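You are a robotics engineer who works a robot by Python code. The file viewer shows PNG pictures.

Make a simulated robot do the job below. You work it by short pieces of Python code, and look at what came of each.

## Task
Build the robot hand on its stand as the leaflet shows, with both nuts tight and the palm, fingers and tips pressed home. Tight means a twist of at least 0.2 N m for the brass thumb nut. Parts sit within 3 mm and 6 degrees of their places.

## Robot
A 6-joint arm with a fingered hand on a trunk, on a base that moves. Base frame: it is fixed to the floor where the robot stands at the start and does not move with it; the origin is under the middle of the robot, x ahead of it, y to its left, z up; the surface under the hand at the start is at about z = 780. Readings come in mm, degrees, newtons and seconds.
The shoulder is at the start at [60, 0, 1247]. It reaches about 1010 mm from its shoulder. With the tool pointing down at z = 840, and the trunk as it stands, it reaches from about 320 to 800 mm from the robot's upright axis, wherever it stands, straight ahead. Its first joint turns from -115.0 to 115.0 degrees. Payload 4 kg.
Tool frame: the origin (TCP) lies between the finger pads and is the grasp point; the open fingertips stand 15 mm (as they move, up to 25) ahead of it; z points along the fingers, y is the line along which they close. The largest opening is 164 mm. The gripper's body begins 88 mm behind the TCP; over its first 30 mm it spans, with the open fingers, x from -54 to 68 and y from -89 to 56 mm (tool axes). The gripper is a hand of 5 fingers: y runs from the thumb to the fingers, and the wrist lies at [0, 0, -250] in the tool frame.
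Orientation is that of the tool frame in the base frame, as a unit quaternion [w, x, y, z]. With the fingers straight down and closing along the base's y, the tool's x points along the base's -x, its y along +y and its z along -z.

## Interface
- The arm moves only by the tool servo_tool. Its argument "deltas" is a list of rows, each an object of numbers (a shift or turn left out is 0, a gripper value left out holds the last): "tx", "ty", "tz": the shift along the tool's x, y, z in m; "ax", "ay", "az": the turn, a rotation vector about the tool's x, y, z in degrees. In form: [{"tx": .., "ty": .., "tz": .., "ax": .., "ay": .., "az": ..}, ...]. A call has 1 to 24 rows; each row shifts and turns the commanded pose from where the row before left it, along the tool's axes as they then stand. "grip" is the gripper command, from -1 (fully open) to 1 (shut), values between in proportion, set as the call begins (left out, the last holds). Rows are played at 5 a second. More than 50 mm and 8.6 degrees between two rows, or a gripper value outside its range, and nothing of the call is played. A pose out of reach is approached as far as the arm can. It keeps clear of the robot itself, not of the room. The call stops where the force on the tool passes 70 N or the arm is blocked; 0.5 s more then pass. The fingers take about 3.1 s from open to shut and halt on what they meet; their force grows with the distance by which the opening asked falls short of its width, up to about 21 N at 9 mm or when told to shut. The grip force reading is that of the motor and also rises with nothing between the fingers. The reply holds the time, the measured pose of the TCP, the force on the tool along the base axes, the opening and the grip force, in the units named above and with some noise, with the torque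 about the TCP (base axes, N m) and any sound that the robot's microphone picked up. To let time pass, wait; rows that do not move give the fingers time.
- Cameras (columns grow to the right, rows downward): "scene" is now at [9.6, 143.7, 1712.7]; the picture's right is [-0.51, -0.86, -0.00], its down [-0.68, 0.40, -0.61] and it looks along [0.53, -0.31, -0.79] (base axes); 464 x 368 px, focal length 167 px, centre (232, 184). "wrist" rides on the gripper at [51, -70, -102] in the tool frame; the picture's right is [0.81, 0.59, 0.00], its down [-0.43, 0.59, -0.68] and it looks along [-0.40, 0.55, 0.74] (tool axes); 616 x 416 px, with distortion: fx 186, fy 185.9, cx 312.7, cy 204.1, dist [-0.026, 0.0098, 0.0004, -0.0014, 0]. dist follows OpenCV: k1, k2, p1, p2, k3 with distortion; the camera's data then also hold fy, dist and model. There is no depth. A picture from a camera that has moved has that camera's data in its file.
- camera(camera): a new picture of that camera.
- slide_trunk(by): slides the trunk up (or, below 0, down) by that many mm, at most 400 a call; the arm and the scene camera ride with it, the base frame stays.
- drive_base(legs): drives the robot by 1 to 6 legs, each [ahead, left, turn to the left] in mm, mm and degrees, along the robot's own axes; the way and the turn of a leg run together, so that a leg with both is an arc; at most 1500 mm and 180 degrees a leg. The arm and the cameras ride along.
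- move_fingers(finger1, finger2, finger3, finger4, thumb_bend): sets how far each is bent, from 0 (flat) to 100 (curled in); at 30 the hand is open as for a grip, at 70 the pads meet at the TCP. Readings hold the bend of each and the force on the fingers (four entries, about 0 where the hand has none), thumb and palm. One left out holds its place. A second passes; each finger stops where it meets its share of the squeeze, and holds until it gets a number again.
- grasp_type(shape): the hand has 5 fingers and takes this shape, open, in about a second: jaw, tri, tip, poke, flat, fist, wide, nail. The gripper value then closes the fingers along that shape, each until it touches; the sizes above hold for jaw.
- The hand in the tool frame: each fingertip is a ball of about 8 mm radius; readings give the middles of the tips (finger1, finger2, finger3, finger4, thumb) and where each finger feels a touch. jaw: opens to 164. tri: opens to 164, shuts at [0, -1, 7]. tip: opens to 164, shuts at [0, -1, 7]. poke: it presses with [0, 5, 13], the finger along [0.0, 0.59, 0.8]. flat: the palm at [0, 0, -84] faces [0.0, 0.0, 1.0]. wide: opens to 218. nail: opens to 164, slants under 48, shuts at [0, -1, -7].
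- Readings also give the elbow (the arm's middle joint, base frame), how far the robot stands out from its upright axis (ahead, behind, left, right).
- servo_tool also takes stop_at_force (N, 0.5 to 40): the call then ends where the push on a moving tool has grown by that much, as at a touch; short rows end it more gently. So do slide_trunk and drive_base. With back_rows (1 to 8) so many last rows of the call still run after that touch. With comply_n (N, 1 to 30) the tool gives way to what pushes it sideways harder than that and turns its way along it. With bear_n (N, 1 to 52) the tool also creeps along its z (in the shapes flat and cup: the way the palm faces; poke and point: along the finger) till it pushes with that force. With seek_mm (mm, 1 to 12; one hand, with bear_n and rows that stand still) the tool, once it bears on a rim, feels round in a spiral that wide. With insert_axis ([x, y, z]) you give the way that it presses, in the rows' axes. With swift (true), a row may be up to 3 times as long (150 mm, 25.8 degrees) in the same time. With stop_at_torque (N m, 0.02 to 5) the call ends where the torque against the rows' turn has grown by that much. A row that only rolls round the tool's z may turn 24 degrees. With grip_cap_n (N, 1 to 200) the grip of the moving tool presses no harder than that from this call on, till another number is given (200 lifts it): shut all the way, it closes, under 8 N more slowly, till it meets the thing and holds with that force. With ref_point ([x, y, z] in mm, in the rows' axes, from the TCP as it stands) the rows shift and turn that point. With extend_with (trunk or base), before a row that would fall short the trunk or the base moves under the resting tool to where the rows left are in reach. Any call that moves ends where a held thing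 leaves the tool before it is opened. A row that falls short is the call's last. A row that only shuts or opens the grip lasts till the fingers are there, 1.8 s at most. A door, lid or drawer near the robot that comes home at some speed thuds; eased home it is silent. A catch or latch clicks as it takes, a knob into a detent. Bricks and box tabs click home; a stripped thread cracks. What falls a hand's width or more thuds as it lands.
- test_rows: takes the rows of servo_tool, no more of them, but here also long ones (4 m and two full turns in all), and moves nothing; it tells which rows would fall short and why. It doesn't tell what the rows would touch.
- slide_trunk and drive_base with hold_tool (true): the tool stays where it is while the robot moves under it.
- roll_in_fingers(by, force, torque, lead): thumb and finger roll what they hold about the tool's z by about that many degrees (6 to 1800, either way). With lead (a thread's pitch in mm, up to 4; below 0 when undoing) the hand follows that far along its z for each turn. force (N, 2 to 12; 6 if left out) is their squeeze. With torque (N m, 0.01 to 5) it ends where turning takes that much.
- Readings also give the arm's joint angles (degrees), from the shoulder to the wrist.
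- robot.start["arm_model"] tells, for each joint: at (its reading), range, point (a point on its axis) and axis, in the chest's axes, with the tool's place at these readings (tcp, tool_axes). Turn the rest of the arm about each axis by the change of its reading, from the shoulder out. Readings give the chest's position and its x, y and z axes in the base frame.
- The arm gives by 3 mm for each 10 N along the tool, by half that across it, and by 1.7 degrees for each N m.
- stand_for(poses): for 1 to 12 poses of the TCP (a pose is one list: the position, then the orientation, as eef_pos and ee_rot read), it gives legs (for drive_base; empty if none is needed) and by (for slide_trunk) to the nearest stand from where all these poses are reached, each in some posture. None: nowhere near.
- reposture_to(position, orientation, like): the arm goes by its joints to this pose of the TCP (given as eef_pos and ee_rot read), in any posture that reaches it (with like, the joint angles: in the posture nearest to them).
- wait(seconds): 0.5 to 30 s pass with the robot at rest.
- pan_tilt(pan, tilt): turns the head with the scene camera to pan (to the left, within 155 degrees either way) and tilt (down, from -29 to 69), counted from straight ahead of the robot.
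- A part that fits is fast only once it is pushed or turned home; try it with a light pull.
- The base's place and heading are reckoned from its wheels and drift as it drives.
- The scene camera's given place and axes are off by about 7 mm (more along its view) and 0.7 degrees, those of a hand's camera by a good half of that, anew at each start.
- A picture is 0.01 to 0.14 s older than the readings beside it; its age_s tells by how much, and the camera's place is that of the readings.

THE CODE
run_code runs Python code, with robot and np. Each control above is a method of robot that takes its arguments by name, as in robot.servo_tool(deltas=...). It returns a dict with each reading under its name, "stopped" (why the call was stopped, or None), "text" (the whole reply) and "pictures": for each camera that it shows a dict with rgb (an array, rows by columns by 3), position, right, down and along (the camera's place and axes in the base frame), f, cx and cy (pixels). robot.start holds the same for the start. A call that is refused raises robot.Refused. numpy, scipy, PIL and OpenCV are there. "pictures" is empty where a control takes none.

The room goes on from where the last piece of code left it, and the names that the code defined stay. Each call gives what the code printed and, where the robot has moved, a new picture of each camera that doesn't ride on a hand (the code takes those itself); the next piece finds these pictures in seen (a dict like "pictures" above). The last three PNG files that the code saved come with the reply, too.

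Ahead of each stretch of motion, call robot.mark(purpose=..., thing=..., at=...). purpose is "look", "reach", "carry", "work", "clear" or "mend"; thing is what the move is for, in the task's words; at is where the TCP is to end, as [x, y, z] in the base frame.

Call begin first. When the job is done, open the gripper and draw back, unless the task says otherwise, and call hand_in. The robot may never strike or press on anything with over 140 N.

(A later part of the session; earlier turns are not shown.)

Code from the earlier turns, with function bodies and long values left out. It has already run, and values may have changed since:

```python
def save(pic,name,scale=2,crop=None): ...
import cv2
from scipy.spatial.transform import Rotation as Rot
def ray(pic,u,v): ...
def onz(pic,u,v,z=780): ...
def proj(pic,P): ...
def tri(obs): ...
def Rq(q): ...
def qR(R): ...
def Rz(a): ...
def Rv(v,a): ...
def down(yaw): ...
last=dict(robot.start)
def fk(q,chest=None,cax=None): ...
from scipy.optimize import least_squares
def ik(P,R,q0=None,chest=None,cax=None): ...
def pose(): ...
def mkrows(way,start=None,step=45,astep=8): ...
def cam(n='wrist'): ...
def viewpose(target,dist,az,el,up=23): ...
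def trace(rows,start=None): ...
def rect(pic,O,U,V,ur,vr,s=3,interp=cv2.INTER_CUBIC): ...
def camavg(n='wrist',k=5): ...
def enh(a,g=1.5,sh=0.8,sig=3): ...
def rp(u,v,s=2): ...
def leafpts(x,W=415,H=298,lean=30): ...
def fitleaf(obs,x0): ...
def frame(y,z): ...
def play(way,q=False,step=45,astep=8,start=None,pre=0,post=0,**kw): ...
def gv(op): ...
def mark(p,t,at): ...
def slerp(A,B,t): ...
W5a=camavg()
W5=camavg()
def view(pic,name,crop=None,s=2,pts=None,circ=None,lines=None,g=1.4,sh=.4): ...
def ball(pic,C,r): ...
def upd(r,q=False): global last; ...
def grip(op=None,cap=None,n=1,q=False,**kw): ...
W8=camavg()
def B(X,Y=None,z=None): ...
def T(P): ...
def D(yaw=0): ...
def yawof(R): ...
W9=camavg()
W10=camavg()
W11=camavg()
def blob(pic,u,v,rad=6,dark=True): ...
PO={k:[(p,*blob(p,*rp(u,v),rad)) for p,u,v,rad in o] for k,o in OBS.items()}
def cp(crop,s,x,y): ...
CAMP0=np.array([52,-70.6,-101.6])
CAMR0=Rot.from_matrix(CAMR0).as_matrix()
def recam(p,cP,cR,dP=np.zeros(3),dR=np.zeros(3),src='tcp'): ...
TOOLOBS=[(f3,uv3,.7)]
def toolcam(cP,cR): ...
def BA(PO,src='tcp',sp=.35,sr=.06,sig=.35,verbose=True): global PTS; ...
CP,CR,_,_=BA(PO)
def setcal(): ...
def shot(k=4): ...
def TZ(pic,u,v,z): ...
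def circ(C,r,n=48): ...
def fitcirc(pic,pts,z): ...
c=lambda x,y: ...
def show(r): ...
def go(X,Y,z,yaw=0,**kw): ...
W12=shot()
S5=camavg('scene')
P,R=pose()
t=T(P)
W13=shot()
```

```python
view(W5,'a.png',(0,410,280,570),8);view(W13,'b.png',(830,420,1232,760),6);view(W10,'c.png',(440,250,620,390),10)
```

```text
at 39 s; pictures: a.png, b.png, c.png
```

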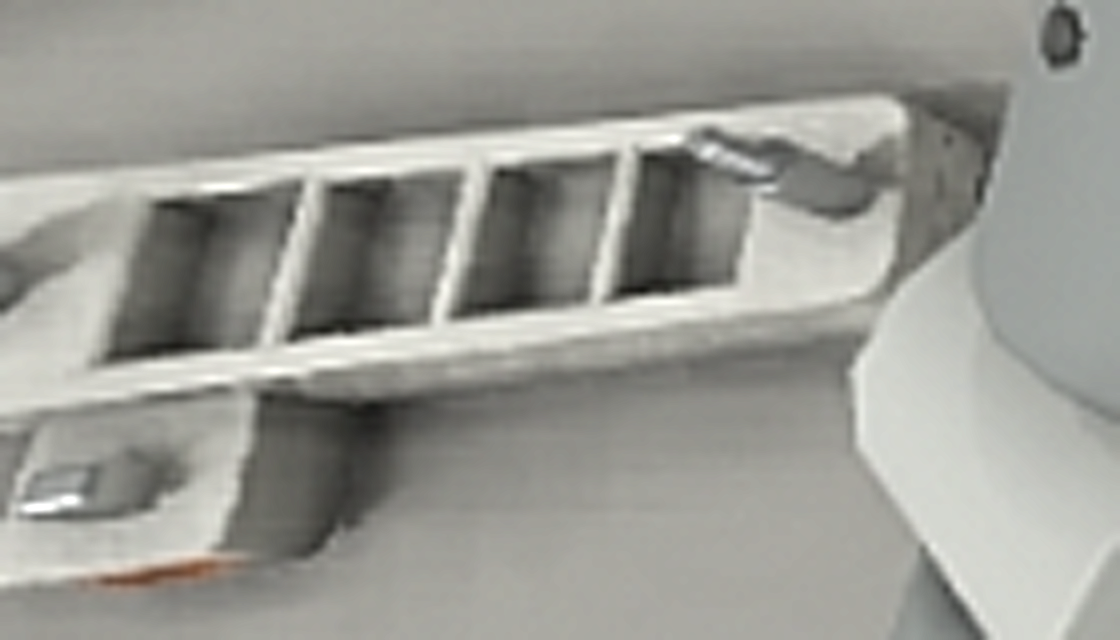

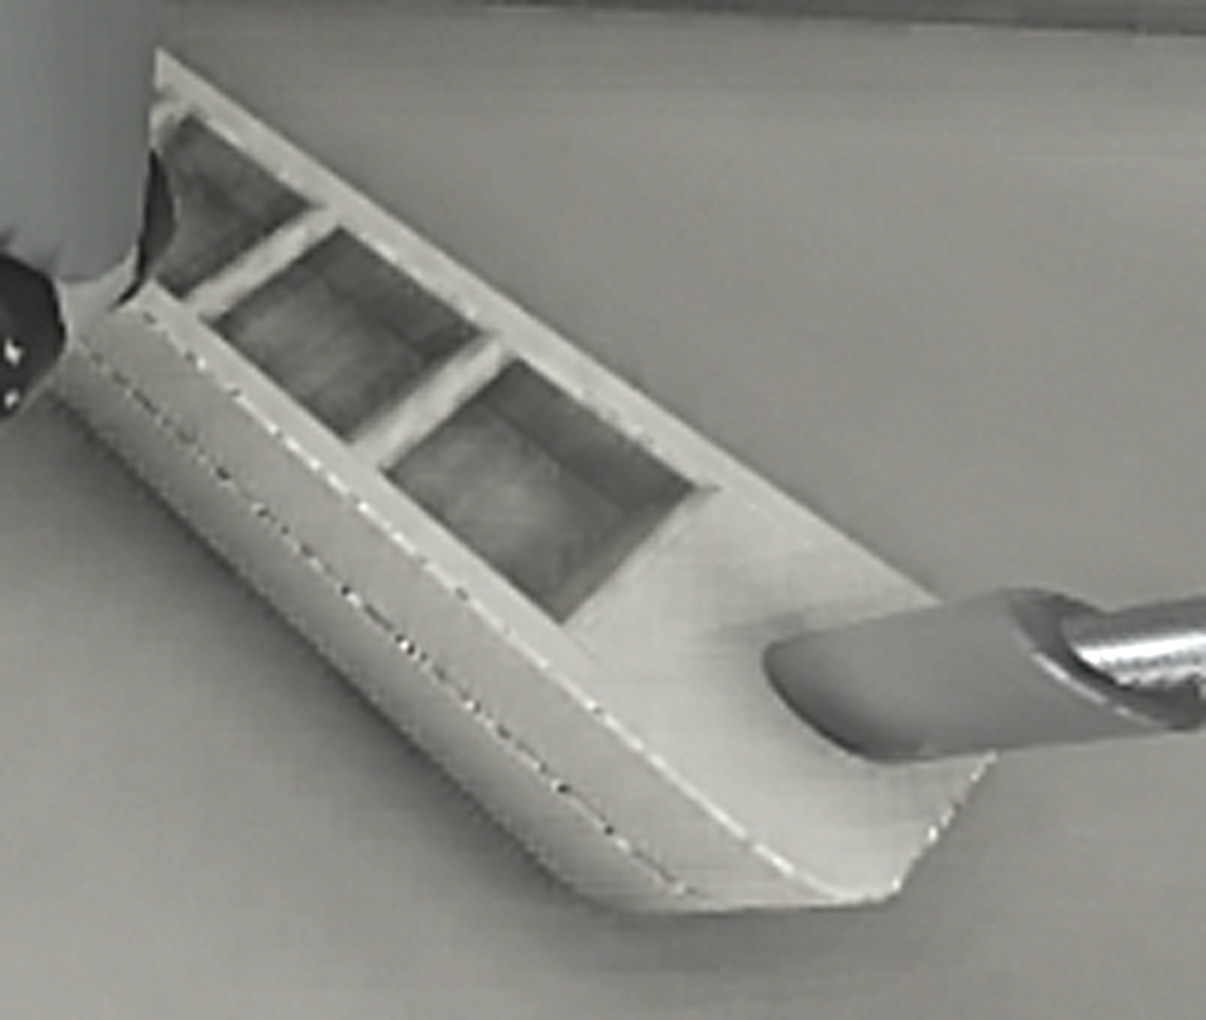

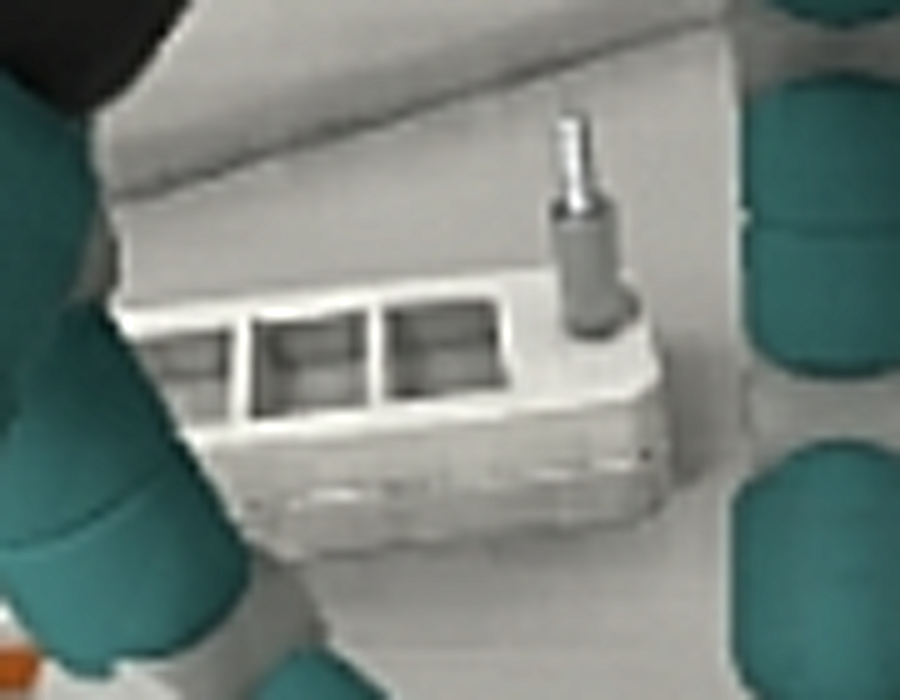

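```python
c5=lambda x,y:(W5,*cp((0,410),8,x,y));c8=lambda x,y:(W8,*cp((0,300),8,x,y));c10=lambda x,y:(W10,*cp((440,250),10,x,y));c13=lambda x,y:(W13,*cp((830,420),6,x,y));c9=lambda x,y:(W9,*cp((400,290),6,x,y))
for n,o in dict(d34f=[c5(598,303),c8(746,303),c10(378,403)],d34b=[c5(627,150),c8(782,162),c10(376,308)],d23f=[c5(441,322),c8(591,305),c10(242,420)],d23b=[c5(476,166),c8(636,160),c10(243,320)],d12f=[c5(271,345),c8(428,307)],d12b=[c5(315,180),c8(477,158)],p4f=[c5(738,287),c8(885,302),c10(507,392)],peg=[c5(62,485),c8(222,422),c9(90,305)],stud=[c5(700,140),c8(868,122),c10(571,118)]).items():
    X,e=tri(o);print(n,T(X),e)
ZP=808
def Z(o,z): return T(onz(*o,z))
print('orig',[Z(c8(*p),ZP)[:2] for p in ((42,322),(160,125),(1058,135),(145,215),(995,212),(262,305),(315,158),(148,505),(372,505),(415,360),(205,355))])
print('now',[Z(c13(*p),ZP)[:2] for p in ((365,457),(507,344),(195,307),(335,213),(562,625),(718,488),(840,705),(870,915),(600,712),(150,318),(900,570),(160,50))])
```

```text
d34f [835.5 -60.3 804.5] [1.0, 0.7, 0.4]
d34b [868.  -74.9 803.9] [0.7, 1.1, 0.4]
d23f [845.7 -37.8 804.7] [1.0, 1.0, 0.1]
d23b [878.6 -51.9 804.1] [0.9, 0.9, 0.1]
d12f [853.1 -17.2 808.3] [1.0, 1.0]
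d12b [887.7 -30.1 806. ] [1.1, 1.1]
p4f [825.7 -81.7 803.8] [0.9, 0.6, 0.3]
peg [842.3  14.5 805.2] [0.8, 1.7, 1.3]
stud [ 834.6 -105.5  845.8] [0.5, 0.3, 0.3]
orig [array([872.9,  31.3]), array([912.2,  10.1]), array([ 851.8, -123.8]), array([891.7,  15.6]), array([ 836.8, -107.1]), array([864.7,   5.2]), array([896.1,  -8. ]), array([827.9,  26. ]), array([814. ,  -0.1]), array([842.9, -11.8]), array([856.8,  14. ])]
now [array([872. ,  -1.1]), array([890.1, -30. ]), array([893. ,  11.7]), array([911. , -17.3]), array([852.9, -13.3]), array([871.3, -44. ]), array([847. , -38.4]), array([827.8, -25.1]), array([843.8, -11.4]), array([890.7,  19. ]), array([862.9, -57.7]), array([943.6,  -4.3])]
at 39 s; pictures: none, as the robot has not moved
```

```python
TC=toolcam(CP,CR)
def onx(u,v,x): o,d=ray(TC,*rp(u,v));return o+d*(x-o[0])/d[0]
for n,a,b in (('b0',(920,570),(1030,781)),('b30',(818,539),(825,657)),('b53',(785,522),(695,524)),('b55',(775,517),(686,518)),('b60',(743,497),(663,497)),('b70',(685,451),(626,456))):
    print(n,onx(*a,10),onx(*b,9))
print('proximal root',onx(755,275,10),onx(910,200,10),onx(742,268,10),onx(900,235,10))
```

```text
b0 [ 10.  -81.7 -56.4] [   9.  -107.   -35.8]
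b30 [ 10.  -71.1 -47.3] [  9.  -85.9 -18. ]
b53 [ 10.  -65.8 -44.9] [  9.  -49.5 -17.5]
b55 [ 10. -64. -44.] [  9.  -46.6 -16.1]
b60 [ 10.  -57.4 -42. ] [  9.  -37.8 -14.8]
b70 [ 10.  -41.9 -40.3] [  9.  -21.1 -15.8]
proximal root [ 10.  -45.8 -81.7] [ 10.  -58.7 -93.6] [ 10.  -43.6 -81.8] [ 10.  -59.4 -90.9]
at 39 s; pictures: none, as the robot has not moved
```

```python
FT=np.array([[8,42,-40,21,-16,7],[28,57,-42,38,-15,6.5],[42,66,-45,49.5,-17.5,6.3],[90,71,-47,86,-18,6.8],[118.5,82,-56,107,-36,-11.5]])
ANG=np.radians([-18,54,126,198,270])
def fingerpts(i,r):
    a=[np.interp(r,FT[:,0],FT[:,k]) for k in range(1,6)];J=np.array([[50,-90],[a[0],a[1]],[a[2],a[3]],[r,a[4]]]);rad=[13,13,10.5,8.7];o=[]
    for k in range(3):
        for t in np.linspace(0,1,6): q=J[k]*(1-t)+J[k+1]*t;o.append([q[0]*np.cos(ANG[i]),q[0]*np.sin(ANG[i]),q[1],rad[k]*(1-t)+rad[k+1]*t,i])
    return o
def handpts(op=None,shape=None):
    shape=shape or last['shape']
    rs=[np.hypot(*f[:2]) for f in last['fingertips']] if op is None else [(119 if (i in(0,3) and shape!='jaw') else op/2+8) for i in range(5)]
    o=sum([fingerpts(i,r) for i,r in enumerate(rs)],[])
    o+=[[0,0,z,58,5] for z in(-140,-180,-220,-260,-320)]+[[53,-73,-118,24,6]]
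    return np.array(o)
OB={} # name:(X,Y,zlo,zhi,hx,hy,yaw)
def palmboxes(X,Y,z,a):
    c,s=np.cos(np.radians(a)),np.sin(np.radians(a));f=lambda x,y:(X+c*x-s*y,Y+s*x+c*y)
    OB['palm']=(X,Y,z,z+24.5,22,74,a);OB['studL']=(*f(0,66),z,z+66,5,5,a);OB['studR']=(*f(0,-66),z,z+66,5,5,a);OB['tblock']=(*f(-37,47),z,z+28,16,15,a)
palmboxes(904,-7,780,32-90)
OB.update(wall=(1090,0,0,2000,100,2000,0),stand=(593,-31,780,790,52,72,0),post=(593,-31,780,850,9,9,0),boss=(593,-31,780,808,20,20,0),
 blackring=(909.5,134.8,780,797,22,22,0),bluering=(791,-340,780,794,28,28,0),nut2=(809,-270,780,803,12,12,0),
 red=(782,151,780,805,9,9,0),orange=(707,74,780,805,9,9,0),servoA=(836,277,780,812,17,17,0),plate=(708,225,780,802,24,78,0),
 rack=(684,-275,780,785,16,150,0),rackf=(680,-285,780,845,14,122,0))
def leafdist(X):
    O=np.array([438.,-215,780]);u=np.array([.03,-1,0]);v=np.array([.5,.015,.866]);d=X-O;a=np.clip(d@u,0,425);b=np.clip(d@v,0,305);return np.linalg.norm(d-a[:,None]*u-b[:,None]*v,axis=1)-3
def clear(P,R,H,skip=()):
    X=T(H[:,:3]@R.T+P);out={}
    for n,(x,y,z0,z1,hx,hy,a) in OB.items():
        if n in skip: continue
        d=(X-[x,y,(z0+z1)/2])@Rz(a);q=np.abs(d)-[hx,hy,(z1-z0)/2];s=np.linalg.norm(np.maximum(q,0),axis=1)+np.minimum(q.max(1),0)-H[:,3];k=s.argmin();out[n]=(s[k],int(H[k,4]))
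    s=leafdist(X)-H[:,3];out['leaflet']=(s.min(),int(H[s.argmin(),4]))
    return out
def check(way,ops=(None,),skip=(),lim=20,extra=None,start=None,shape=None,pr=True):
    best={}
    for op in ops:
        H=handpts(op,shape)
        if extra is not None: H=np.vstack([H,extra])
        for P,R in trace(mkrows([(w[0],w[1]) for w in way],step=6,astep=2.5,start=start),start=start):
            for n,v in clear(P,R,H,skip).items():
                if n not in best or v[0]<best[n][0]: best[n]=v
    nm=['f1','f2','f3','f4','th','body','cam','held']
    if pr: print('clearance',{n:(round(float(v[0]),1),nm[v[1]]) for n,v in sorted(best.items(),key=lambda x:x[1][0]) if v[0]<lim})
    return min(v[0] for v in best.values())
print(T(tri([(W12,*rp(608,466)),(W13,*rp(616,487)),(W11,*rp(538,482))])[0]))
print('servoA',TZ(W12,85,628,808),TZ(W12,160,565,808),TZ(W12,15,720,808))
for yaw in (-10,-20,-30):
    check([(B(903,136,850),D(yaw)),(B(909.5,135,825),D(yaw)),(B(909.5,135,797.5),D(yaw))],lim=40)
```

```text
[908.5 135.4 799.5]
servoA [833.  285.3 808. ] [851.5 280.6 808. ] [813.6 279.9 808. ]
clearance {'blackring': (1.9, 'f3'), 'wall': (8.2, 'f2'), 'studL': (15.4, 'f4'), 'tblock': (22.7, 'f3'), 'palm': (27.4, 'f4'), 'servoA': (31.5, 'f1')}
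clearance {'blackring': (3.9, 'f3'), 'wall': (4.0, 'f2'), 'tblock': (15.2, 'f3'), 'studL': (15.5, 'f4'), 'palm': (33.9, 'f3')}
clearance {'wall': (1.8, 'f2'), 'blackring': (5.6, 'th'), 'tblock': (9.5, 'f3'), 'studL': (15.5, 'f4'), 'palm': (33.6, 'f3')}
at 39 s; pictures: none, as the robot has not moved
```

```python
OB['blackring']=(908.7,135.3,780,798,20,20,0)
way=[(B(903,136,852),D(5)),(B(908.7,135.3,822),D(-8))]
check(way,ops=(68,64),lim=30)
mark('reach','black ring',B(908.7,135.3,797.5))
play(way,grip=gv(64),step=15)
W14=shot();view(W14,'a.png',(440,300,800,620),6,lines=[circ((908.7,135.3,798),25.2),circ((908.7,135.3,780),25.2)]);view(W14,'b.png')
```

```text
clearance {'wall': (10.0, 'f2'), 'blackring': (12.5, 'f3'), 'studL': (15.4, 'f4'), 'tblock': (28.9, 'f3')}
t 41.2 stop None T [910.  137.4 821.3] yaw -8.3 tilt [ 0.2 -0.3] F [-0.2  0.5 -0.4] M [-0.03, -0.0, 0.01] op 63.4 ff [0.0, 0.0, 0.1, 0.0, 0.0, 0.1]
at 41 s; pictures: scene, a.png, b.png
```

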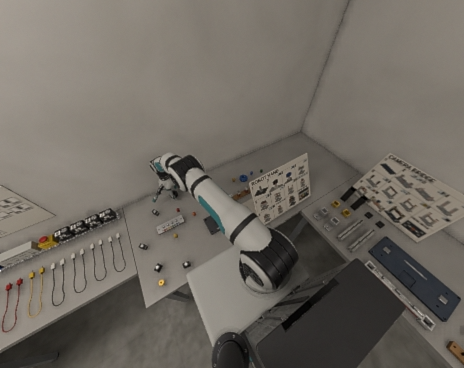

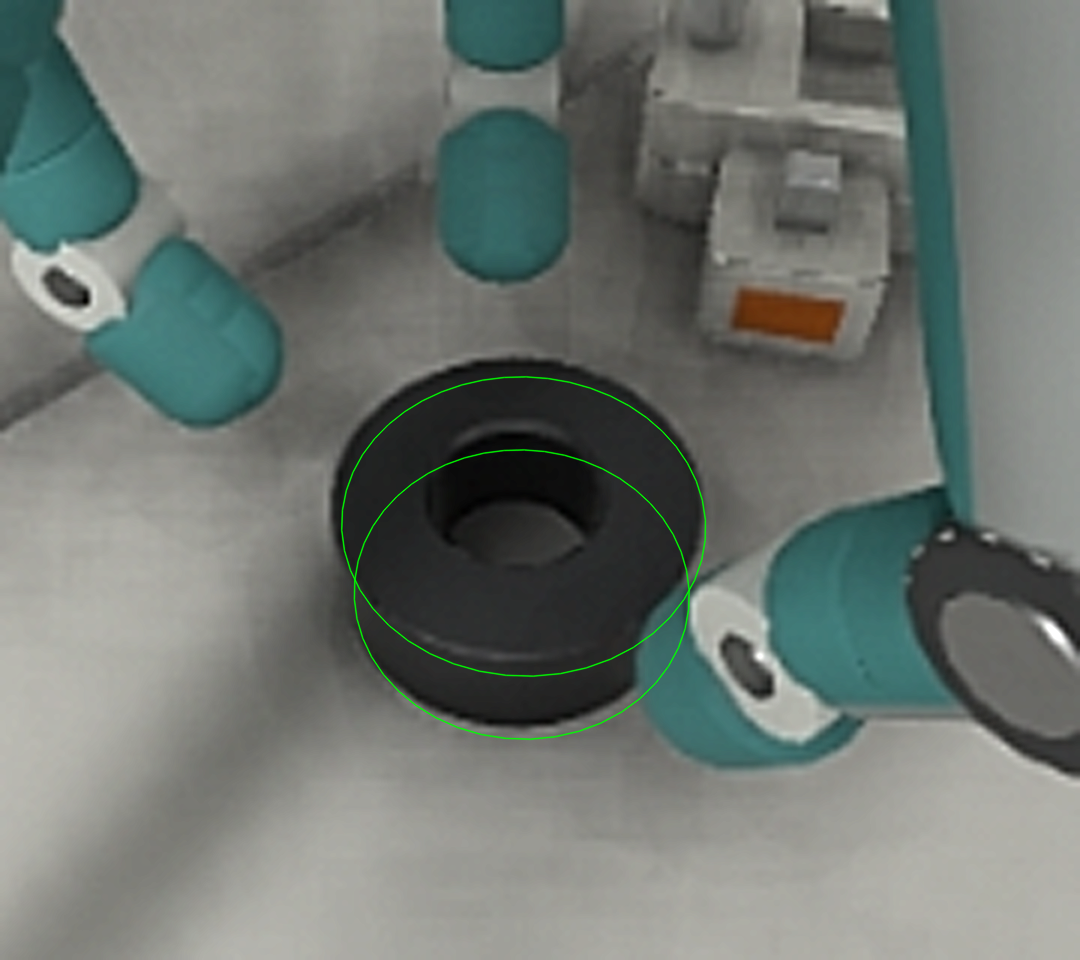

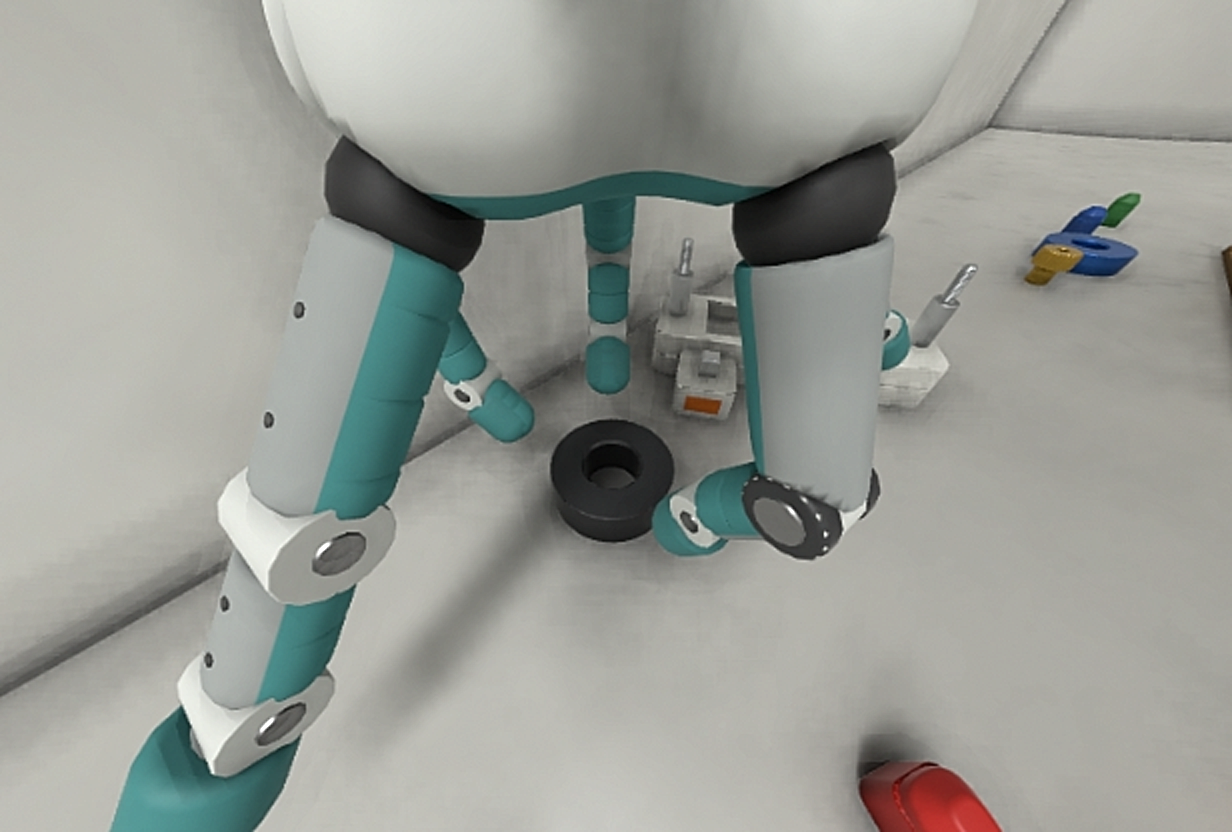

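```python
def edges(pic,model_pts,normals_px=None,rng=4,sign=None):
    """search along the image normal of a projected curve for the strongest edge"""
    g=cv2.GaussianBlur(pic['rgb'].astype(np.float32).mean(2),(0,0),.5);m=proj(pic,model_pts);t=np.gradient(m,axis=0);n=np.stack([t[:,1],-t[:,0]],1);n/=np.linalg.norm(n,axis=1)[:,None]
    s=np.arange(-rng,rng+.01,.25);q=(m[:,None]+n[:,None]*s[None,:,None]).astype(np.float32);v=cv2.remap(g,q[...,0],q[...,1],cv2.INTER_CUBIC);d=np.gradient(v,axis=1)*4
    a=np.abs(d) if sign is None else d*sign;k=a.argmax(1);return m+n*s[k][:,None],a.max(1)
def ringobs(pic,C,r,z0,z1,thr=12,rng=5):
    c=T(pic['position']);az=np.arctan2(C[1]-c[1],C[0]-c[0]);out=[]
    for z,a0 in ((z1,az),(z0,az+np.pi)):
        t=a0+np.linspace(-1.2,1.2,25);X=np.array([B(C[0]+r*np.cos(a),C[1]+r*np.sin(a),z) for a in t]);e,s=edges(pic,X,rng=rng);out.append(e[s>thr])
    return out
for p in (W11,W12,W13,W14):
    P,R=p['tcp'];C=np.stack(p['raw'][1:],1)
    print('raw-tcp (table axes)',np.round(T(p['raw'][0]-P-R@CAMP0),1),np.round(T(np.degrees(Rot.from_matrix(C@CAMR0.T@R.T).as_rotvec())),2).tolist())
    e=ringobs(p,(909.5,135),25.3,780,798)
    for src in ('tcp','cam'):
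        q=recam(p,CP,CR,src=src)
        def f(x):
            return np.concatenate([np.hypot(*(np.array([T(onz(q,*u,z))[:2] for u in ee])-x[:2]).T)-x[2] for ee,z in zip(e,(x[3],780))])
        s=least_squares(lambda x:f([*x,798]),[909,135,25],loss='soft_l1',f_scale=.2);print('   ',src,np.round(s.x,2).tolist(),np.median(np.abs(s.fun)).round(2))
```

```text
raw-tcp (table axes) [-0.7 -1.3 -0.1] [-0.05, -0.08, -0.08]
    tcp [909.77, 134.83, 25.88] 0.18
    cam [909.37, 133.23, 25.91] 0.18
raw-tcp (table axes) [ 1.4  1.  -0.7] [-0.1, -0.17, -0.06]
    tcp [910.39, 136.16, 26.07] 0.12
    cam [911.97, 136.8, 26.01] 0.11
raw-tcp (table axes) [ 1.3  2.  -0.3] [-0.08, 0.04, -0.0]
    tcp [909.39, 135.0, 26.08] 0.13
    cam [910.34, 136.72, 26.02] 0.13
raw-tcp (table axes) [-1.1  0.2 -1.6] [-0.04, 0.11, 0.05]
    tcp [911.37, 134.02, 26.33] 0.12
    cam [909.24, 135.0, 25.95] 0.12
at 41 s; pictures: none, as the robot has not moved
```

```python
go(910.6,134.6,798,-8,step=8,stop_at_force=4)
grip(cap=12)
W15=shot();view(W15,'a.png',(440,300,800,620),6)
```

```text
t 43.1 stop None T [910.2 134.8 797.9] yaw -7.6 tilt [-0.2  0.3] F [-0.6  1.   0.2] M [0.02, -0.0, -0.02] op 63.4 ff [0.0, 0.0, 0.0, 0.0, 0.1, 0.0]
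t 44.6 stop None T [909.5 133.3 797.7] yaw -7.6 tilt [-0.2  0.3] F [0.1 0.1 0.1] M [0.01, -0.02, 0.0] op 47.4 ff [0.0, 7.5, 6.5, 0.0, 11.3, 0.0]
   tips [[18.3, 25.0, 5.9], [-18.0, 23.9, 7.0], [-0.2, -31.1, 5.9]] touch [None, [14.6, 21.7, 6.7], [-15.2, 20.7, 5.5], None, [1.1, -26.1, 5.8]]
at 45 s; pictures: scene, a.png
```

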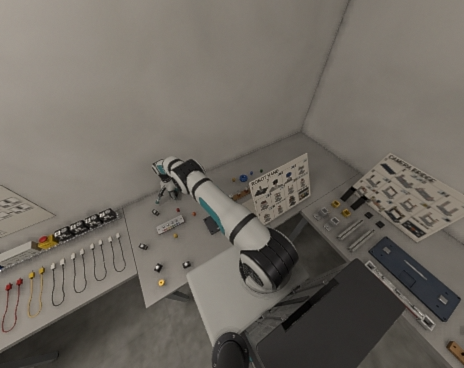

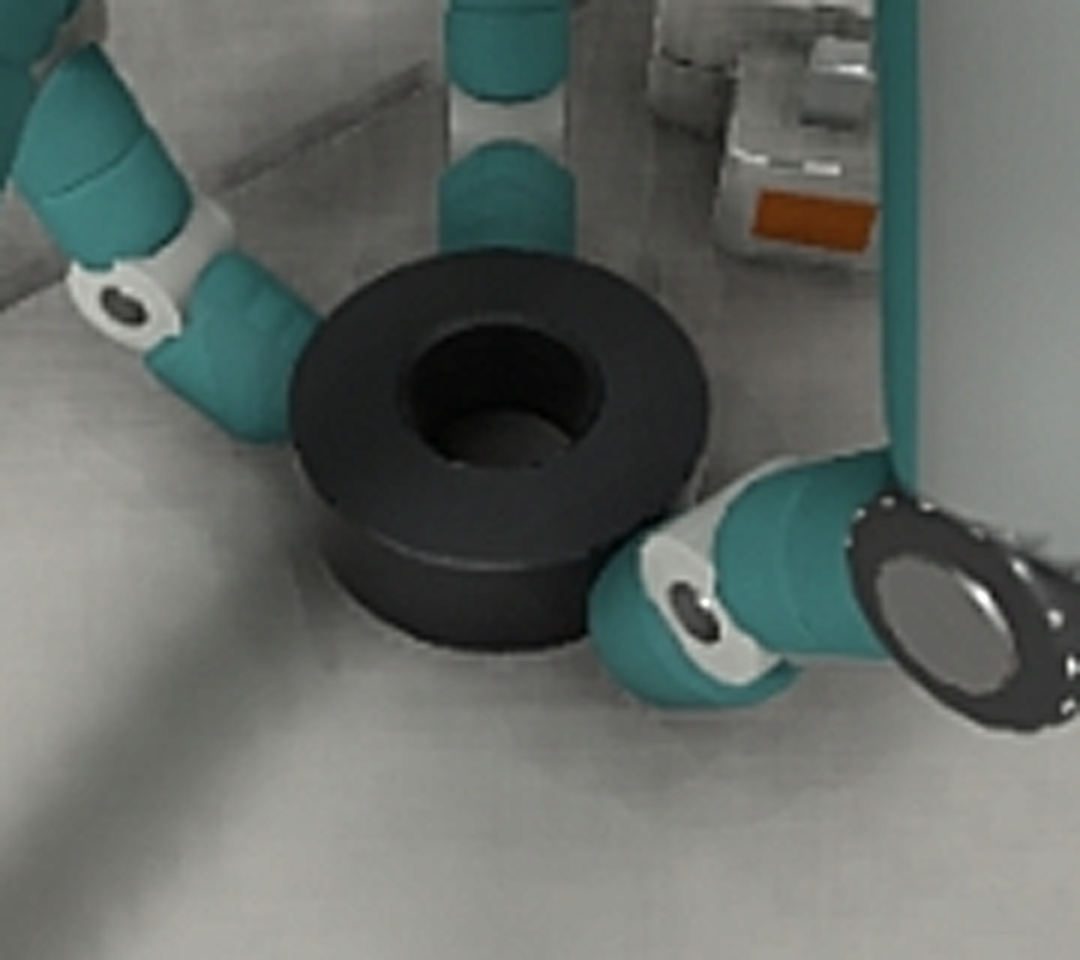

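```python
def intool(p): 
    q=dict(p);q['position']=CP;q['right'],q['down'],q['along']=CR.T;return q
def tcirc(C,r,a0=0,a1=360,n=48): t=np.radians(np.linspace(a0,a1,n));return np.stack([C[0]+r*np.cos(t),C[1]+r*np.sin(t),C[2]+0*t],1)
def fitring_tool(p,r,ztop,h,c0=(0,0)):
    q=intool(p);x=np.array([*c0,r],float)
    for it in range(2):
        e1,s1=edges(q,tcirc((x[0],x[1],ztop),x[2],85,215,30),rng=4-2*it);e2,s2=edges(q,tcirc((x[0],x[1],ztop+h),x[2],-60,15,20),rng=4-2*it)
        E=[e1[s1>8],e2[s2>8]]
        f=lambda x:np.concatenate([np.hypot(*(np.array([onz(q,*u,z)[:2] for u in ee])-x[:2]).T)-x[2] for ee,z in zip(E,(ztop,ztop+h))])
        s=least_squares(f,x,loss='soft_l1',f_scale=.2);x=s.x
    return x,np.median(np.abs(s.fun)).round(2)
for zt in (-2,-1,0,1): print(zt,np.round(fitring_tool(W15,26,zt,18)[0],2).tolist())
q=intool(W15);x,_=fitring_tool(W15,26,-.3,18)
view(q,'a.png',(500,360,720,540),10,lines=[tcirc((x[0],x[1],-.3),x[2]),tcirc((x[0],x[1],17.7),x[2]),tcirc((x[0],x[1],-.3),12),tcirc((x[0],x[1],17.7),11)],g=2.2)
c=lambda x,y:(W9,*cp((470,450),8,x,y));c2=lambda x,y:(W5a,*cp((310,540),8,x,y))
for a,b in (((473,288),(277,380)),((568,226),(362,333)),((627,290),(381,398)),((532,352),(293,442)),((533,478),(386,472)),((616,410),(462,428))):
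    X,e=tri([c(*a),c2(*b)]);print(T(X),e,Z(c(*a),851),Z(c(*a),808))
```

```text
-2 [0.56, 1.07, 25.97]
-1 [0.1, 1.75, 26.25]
0 [-0.42, 2.45, 26.52]
1 [-0.91, 3.11, 26.81]
[599.8 -21.9 859. ] [0.4, 0.4] [603.9 -24.  851. ] [623.4 -35.6 808. ]
[599.  -39.1 860.7] [0.5, 0.5] [604.  -42.6 851. ] [623.5 -57.9 808. ]
[584.9 -39.5 861.4] [0.6, 0.6] [589.6 -43.3 851. ] [606.2 -58.8 808. ]
[586.  -22.7 860.6] [0.1, 0.1] [589.9 -25.3 851. ] [606.6 -37.2 808. ]
[586.1 -22.8 813. ] [0.1, 0.1] [574.3 -14.3 851. ] [587.8 -23.9 808. ]
[585.5 -40.3 816.3] [0.9, 0.9] [575.3 -30.  851. ] [589.  -42.8 808. ]
at 45 s; pictures: a.png
```

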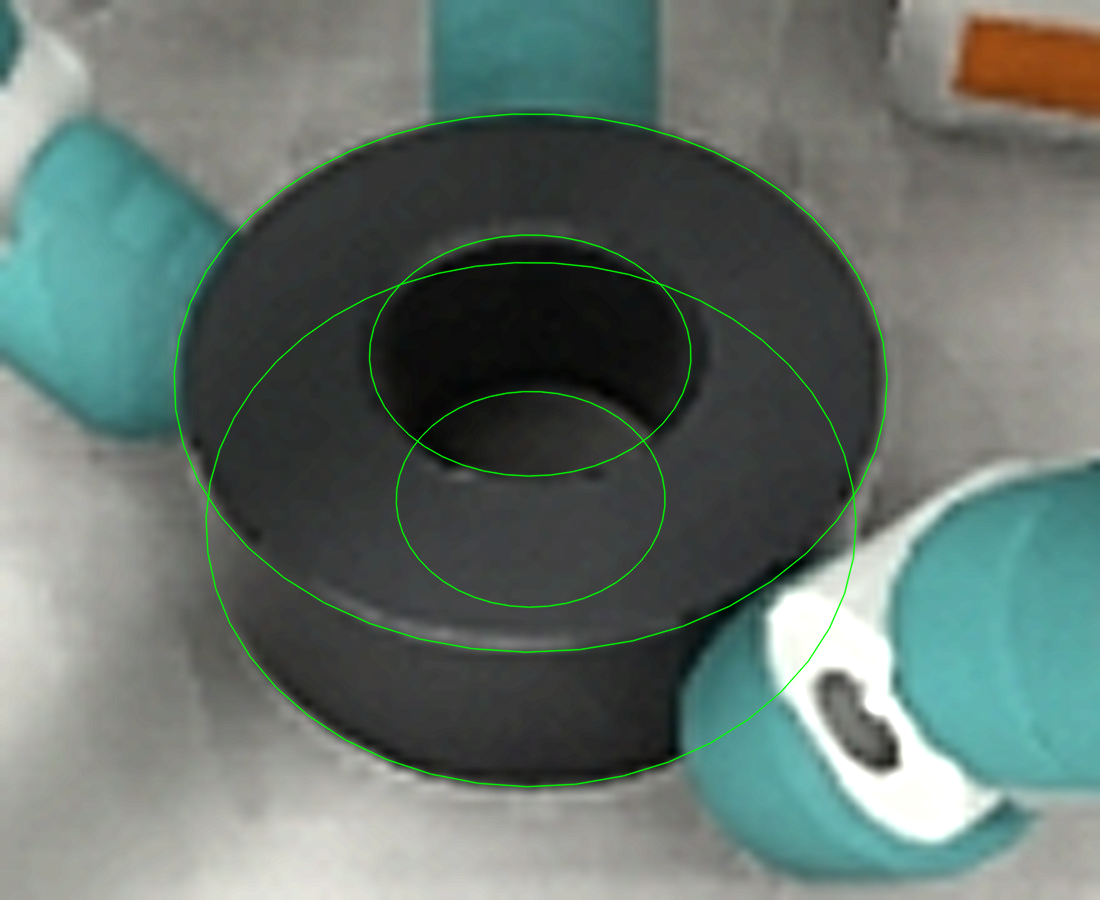

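```python
OB['post']=(593,-31,780,860,7,9,0);OB['boss']=(593,-31,780,814,19,19,0);del OB['blackring']
def heldcyl(r,z0,z1): return np.array([[(r-3)*np.cos(a),(r-3)*np.sin(a),z,3,7] for a in np.linspace(0,6.28,13) for z in (z0+3,z1-3)])
t=T(pose()[0])
way=[(B(t[0]-3,t[1],822),D(-8),12),(B(870,122,875),D(-6),35),(B(660,5,895),D(0)),(B(593,-31,886),D(0),30)]
check(way,extra=heldcyl(26,-2,18))
mark('carry','black ring',B(593,-31,834))
play(way)
W16=shot();view(W16,'a.png')
```

```text
clearance {'post': (9.7, 'held'), 'wall': (16.1, 'f2')}
t 47.9 stop None T [593.  -29.6 886.7] yaw -0.4 tilt [0. 0.] F [-0.2 -0.4 -0.3] M [-0.02, 0.01, 0.01] op 47.3 ff [0.0, 7.6, 5.8, 0.0, 11.1, 0.1]
at 48 s; pictures: scene, a.png
```

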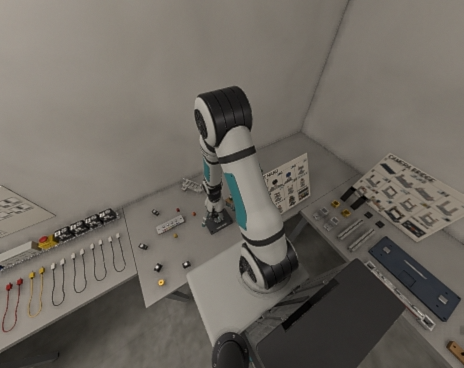

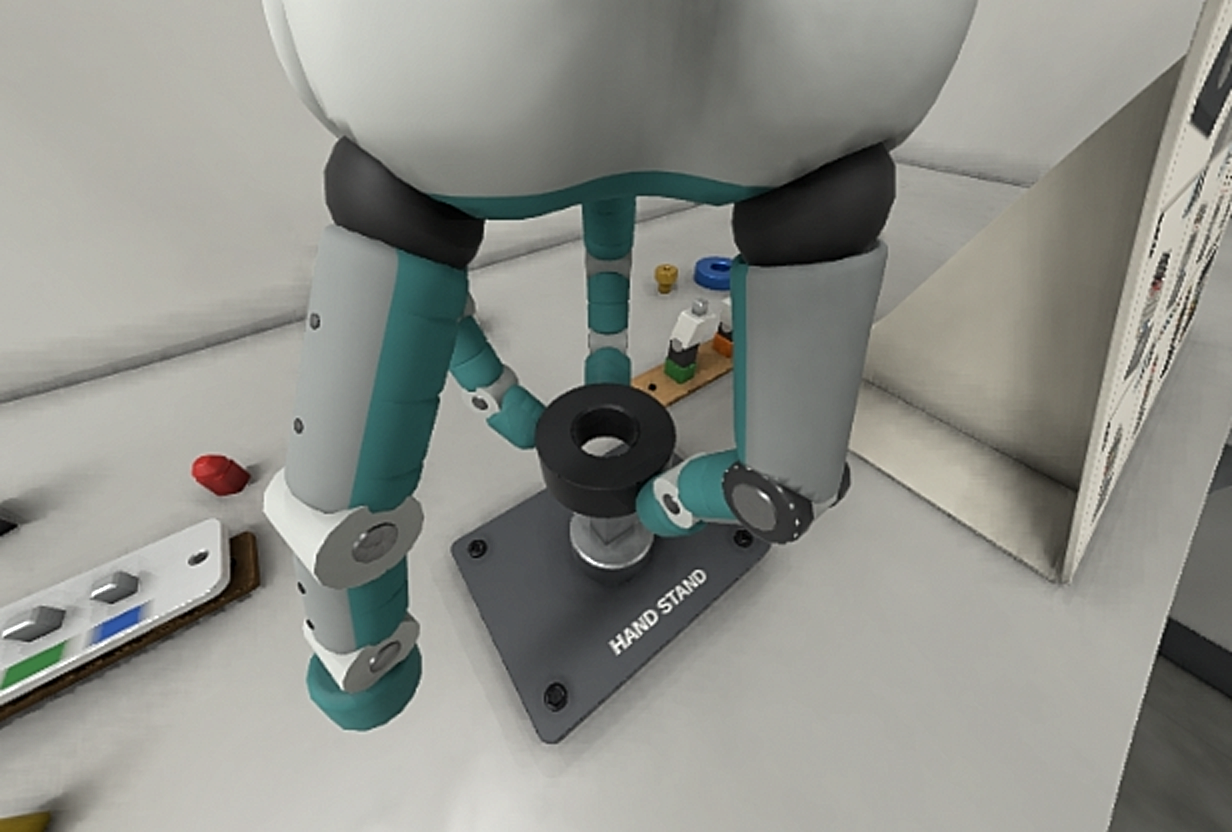

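```python
print(last['fingertips'],last['bend'])
for k,(u,v,rad) in dict(sBL=(477,548,7),sFL=(555,696,9),sFR=(743,539,6),rack=(652,387,3)).items(): PO[k].append((W16,*blob(W16,*rp(u,v),rad)))
PO['nut2']+= [(W16,*rp(667,269)),(W14,*rp(1062,249))]
PO['blueR']+= [(W14,*rp(1090,244))]
PO['blackC']=[(W11,*proj(W11,B(909.77,134.83,798))[0]),(W13,*proj(W13,B(909.39,135.0,798))[0]),(W14,*proj(W14,B(911.37,134.02,798))[0]),(W15,*proj(intool(W15),[.56,1.07,-2])[0])]
TOOLOBS.append((np.array([.8,-.4,-2.]),proj(intool(W15),[.56,1.07,-2])[0],1.0))
CP,CR,s_,pics_=BA(PO,sp=.7,sr=.08);setcal()
print(np.round(s_.x[6:6+6*len(pics_)].reshape(-1,6)*[1,1,1,10,10,10],1))
print(np.round(fitring_tool(W16,26,-2,18)[0],2).tolist())
view(W16,'a.png',(500,360,720,600),9,g=1.8)
```

```text
[[90.3, -29.2, 5.2], [18.8, 25.2, 6.2], [-17.2, 24.6, 6.4], [-88.7, -28.6, 5.0], [-0.2, -31.1, 5.9]] [26.0, 59.0, 60.0, 27.0, 58.0]
tcp cost 15.4 n 73 dP [1.06, -2.58, -1.71] [0.81, 1.06, 1.03] dR [-0.08, 0.33, -0.1] [0.18, 0.14, 0.09]
{'sBR': [635.1, -93.7, 790.3], 'sFR': [551.2, -94.2, 789.6], 'sBL': [634.8, 30.6, 790.1], 'sFL': [550.6, 30.0, 790.6], 'rack': [683.5, -141.5, 784.3], 'nut2': [808.7, -270.4, 802.4], 'studR': [834.0, -107.1, 846.1], 'TR': [565.1, -688.7, 1042.2], 'TL': [590.7, -271.6, 1043.6], 'blueR': [790.9, -340.4, 792.4], 'blackC': [909.4, 134.3, 798.9]}
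[[-0.   0.8  0.1  0.   0.1  0.5]
 [ 0.1  0.2 -0.2 -0.1 -0.  -0.1]
 [-0.1 -0.  -0.7  0.6  0.3 -0.4]
 [ 0.1 -0.3  0.2  0.3 -0.5  0.3]
 [-0.  -0.3  0.  -0.5  0.1  0.1]
 [-0.4 -0.6  0.5 -0.   0.1 -0.3]
 [ 0.4  0.3 -0.  -0.1 -0.2  0.1]
 [ 0.1 -0.2  0.8 -0.2  0.2 -0.4]
 [-0.5 -0.2 -0.5  0.2 -0.2  0.3]
 [ 0.4 -0.3  0.3 -0.  -0.1  0. ]
 [-0.1  0.7 -0.6 -0.   0.   0. ]]
[0.83, 0.24, 25.74]
at 48 s; pictures: a.png
```

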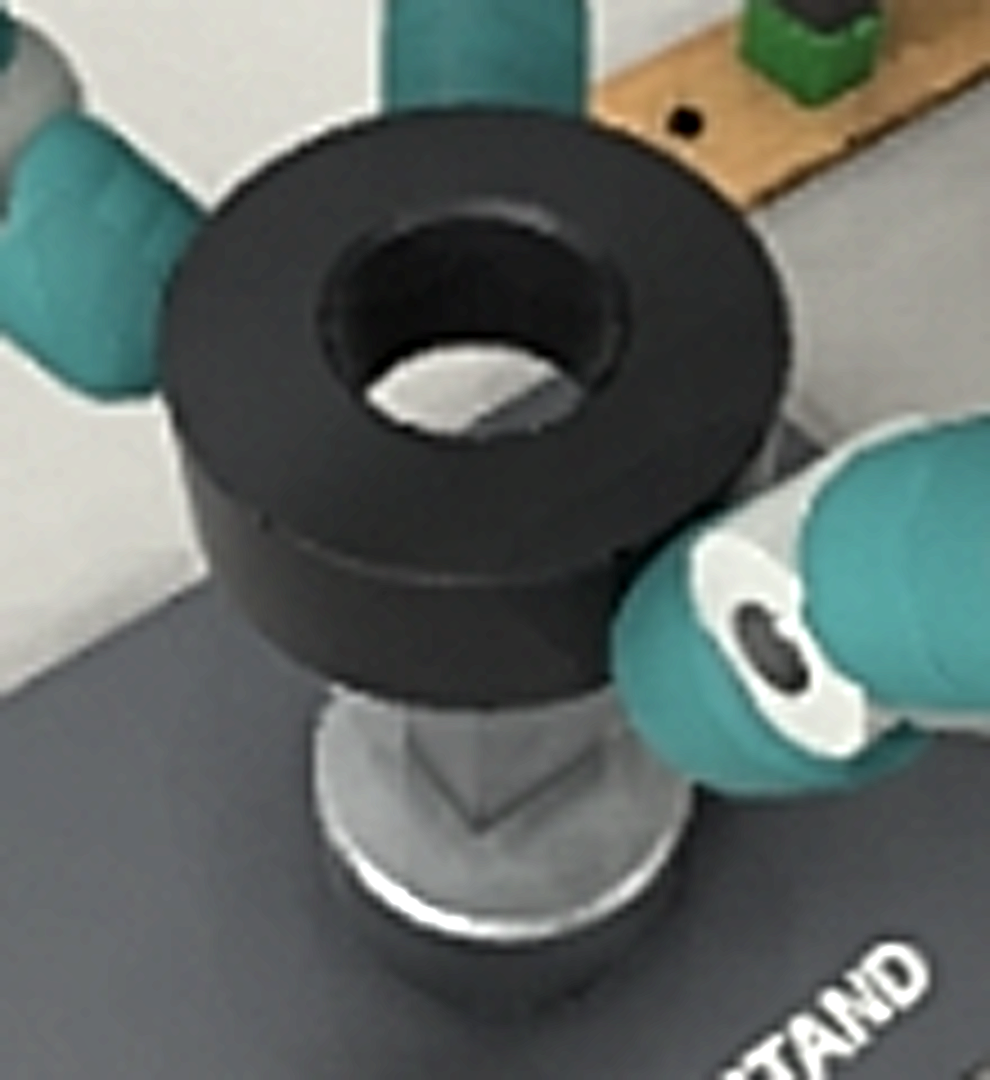

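```python
def rel(dX=0,dY=0,dz=0,yaw=None):
    P,R=pose();return (P+B(dX,dY,dz),R if yaw is None else D(yaw))
play([(*rel(-.5,-2.9,-6,0),4),(*rel(-.5,-2.9,-20,0),3),(*rel(-.5,-2.9,-62,0),6)],stop_at_force=4)
```

```text
t 51.6 stop stopped in row 14: the force on the tool changed by as much as was asked; the commanded pose now lies on the row's line, as far along as the tool got T [590.9 -32.1 830.7] yaw 0.2 tilt [-0.2 -0.1] F [0.2 0.3 1.1] M [0.02, -0.01, 0.0] op 47.6 ff [0.0, 8.5, 6.4, 0.0, 12.3, 0.0]
at 52 s; pictures: scene
```

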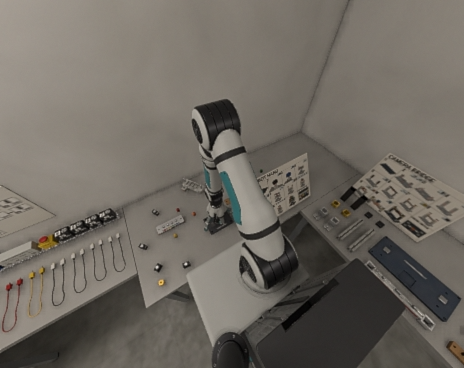

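```python
mark('clear','black ring',B(593,-31,885))
grip(66)
W17=shot();view(W17,'a.png')
LTL,e=tri([(W9,*rp(987,92)),(W8,*rp(474,462))]);print(T(LTL),e)
LTR,e=tri([(W9,*rp(1183,47)),(W8,*rp(1000,188))]);print(T(LTR),e)
LBL,e=tri([(W9,*rp(955,598)),(W8,*rp(587,692)),(W10,*rp(1157,625)),(W16,*rp(1070,580))]);print(T(LBL),e)
print('bluetip',T(tri([(W5,*rp(520,356)),(W11,*rp(1098,277)),(W14,*rp(1093,213))])[0]),'greentip',T(tri([(W5,*rp(576,345)),(W11,*rp(1150,263)),(W14,*rp(1133,198))])[0]))
view(W8,'b.png',(440,260,660,460),9)
```

```text
t 54.0 stop None T [589.4 -31.9 830.4] yaw 0.1 tilt [-0.2 -0. ] F [ 0.1 -0.2  0.7] M [0.02, -0.04, 0.0] op 65.2 ff [0.0, 0.0, 0.0, 0.0, 0.0, 0.1]
   tips [[23.9, 32.3, 7.3], [-23.6, 33.1, 7.2], [0.4, -40.7, 6.8]] touch None
[ 581.3 -218.5 1043.5] [0.3, 0.3]
[ 588.7 -633.5 1042.5] [0.4, 0.4]
[ 429.6 -222.2  782.1] [0.8, 0.2, 1.9, 1.3]
bluetip [ 798.  -415.3  798.2] greentip [ 776.8 -486.6  799.9]
at 54 s; pictures: scene, a.png, b.png
```

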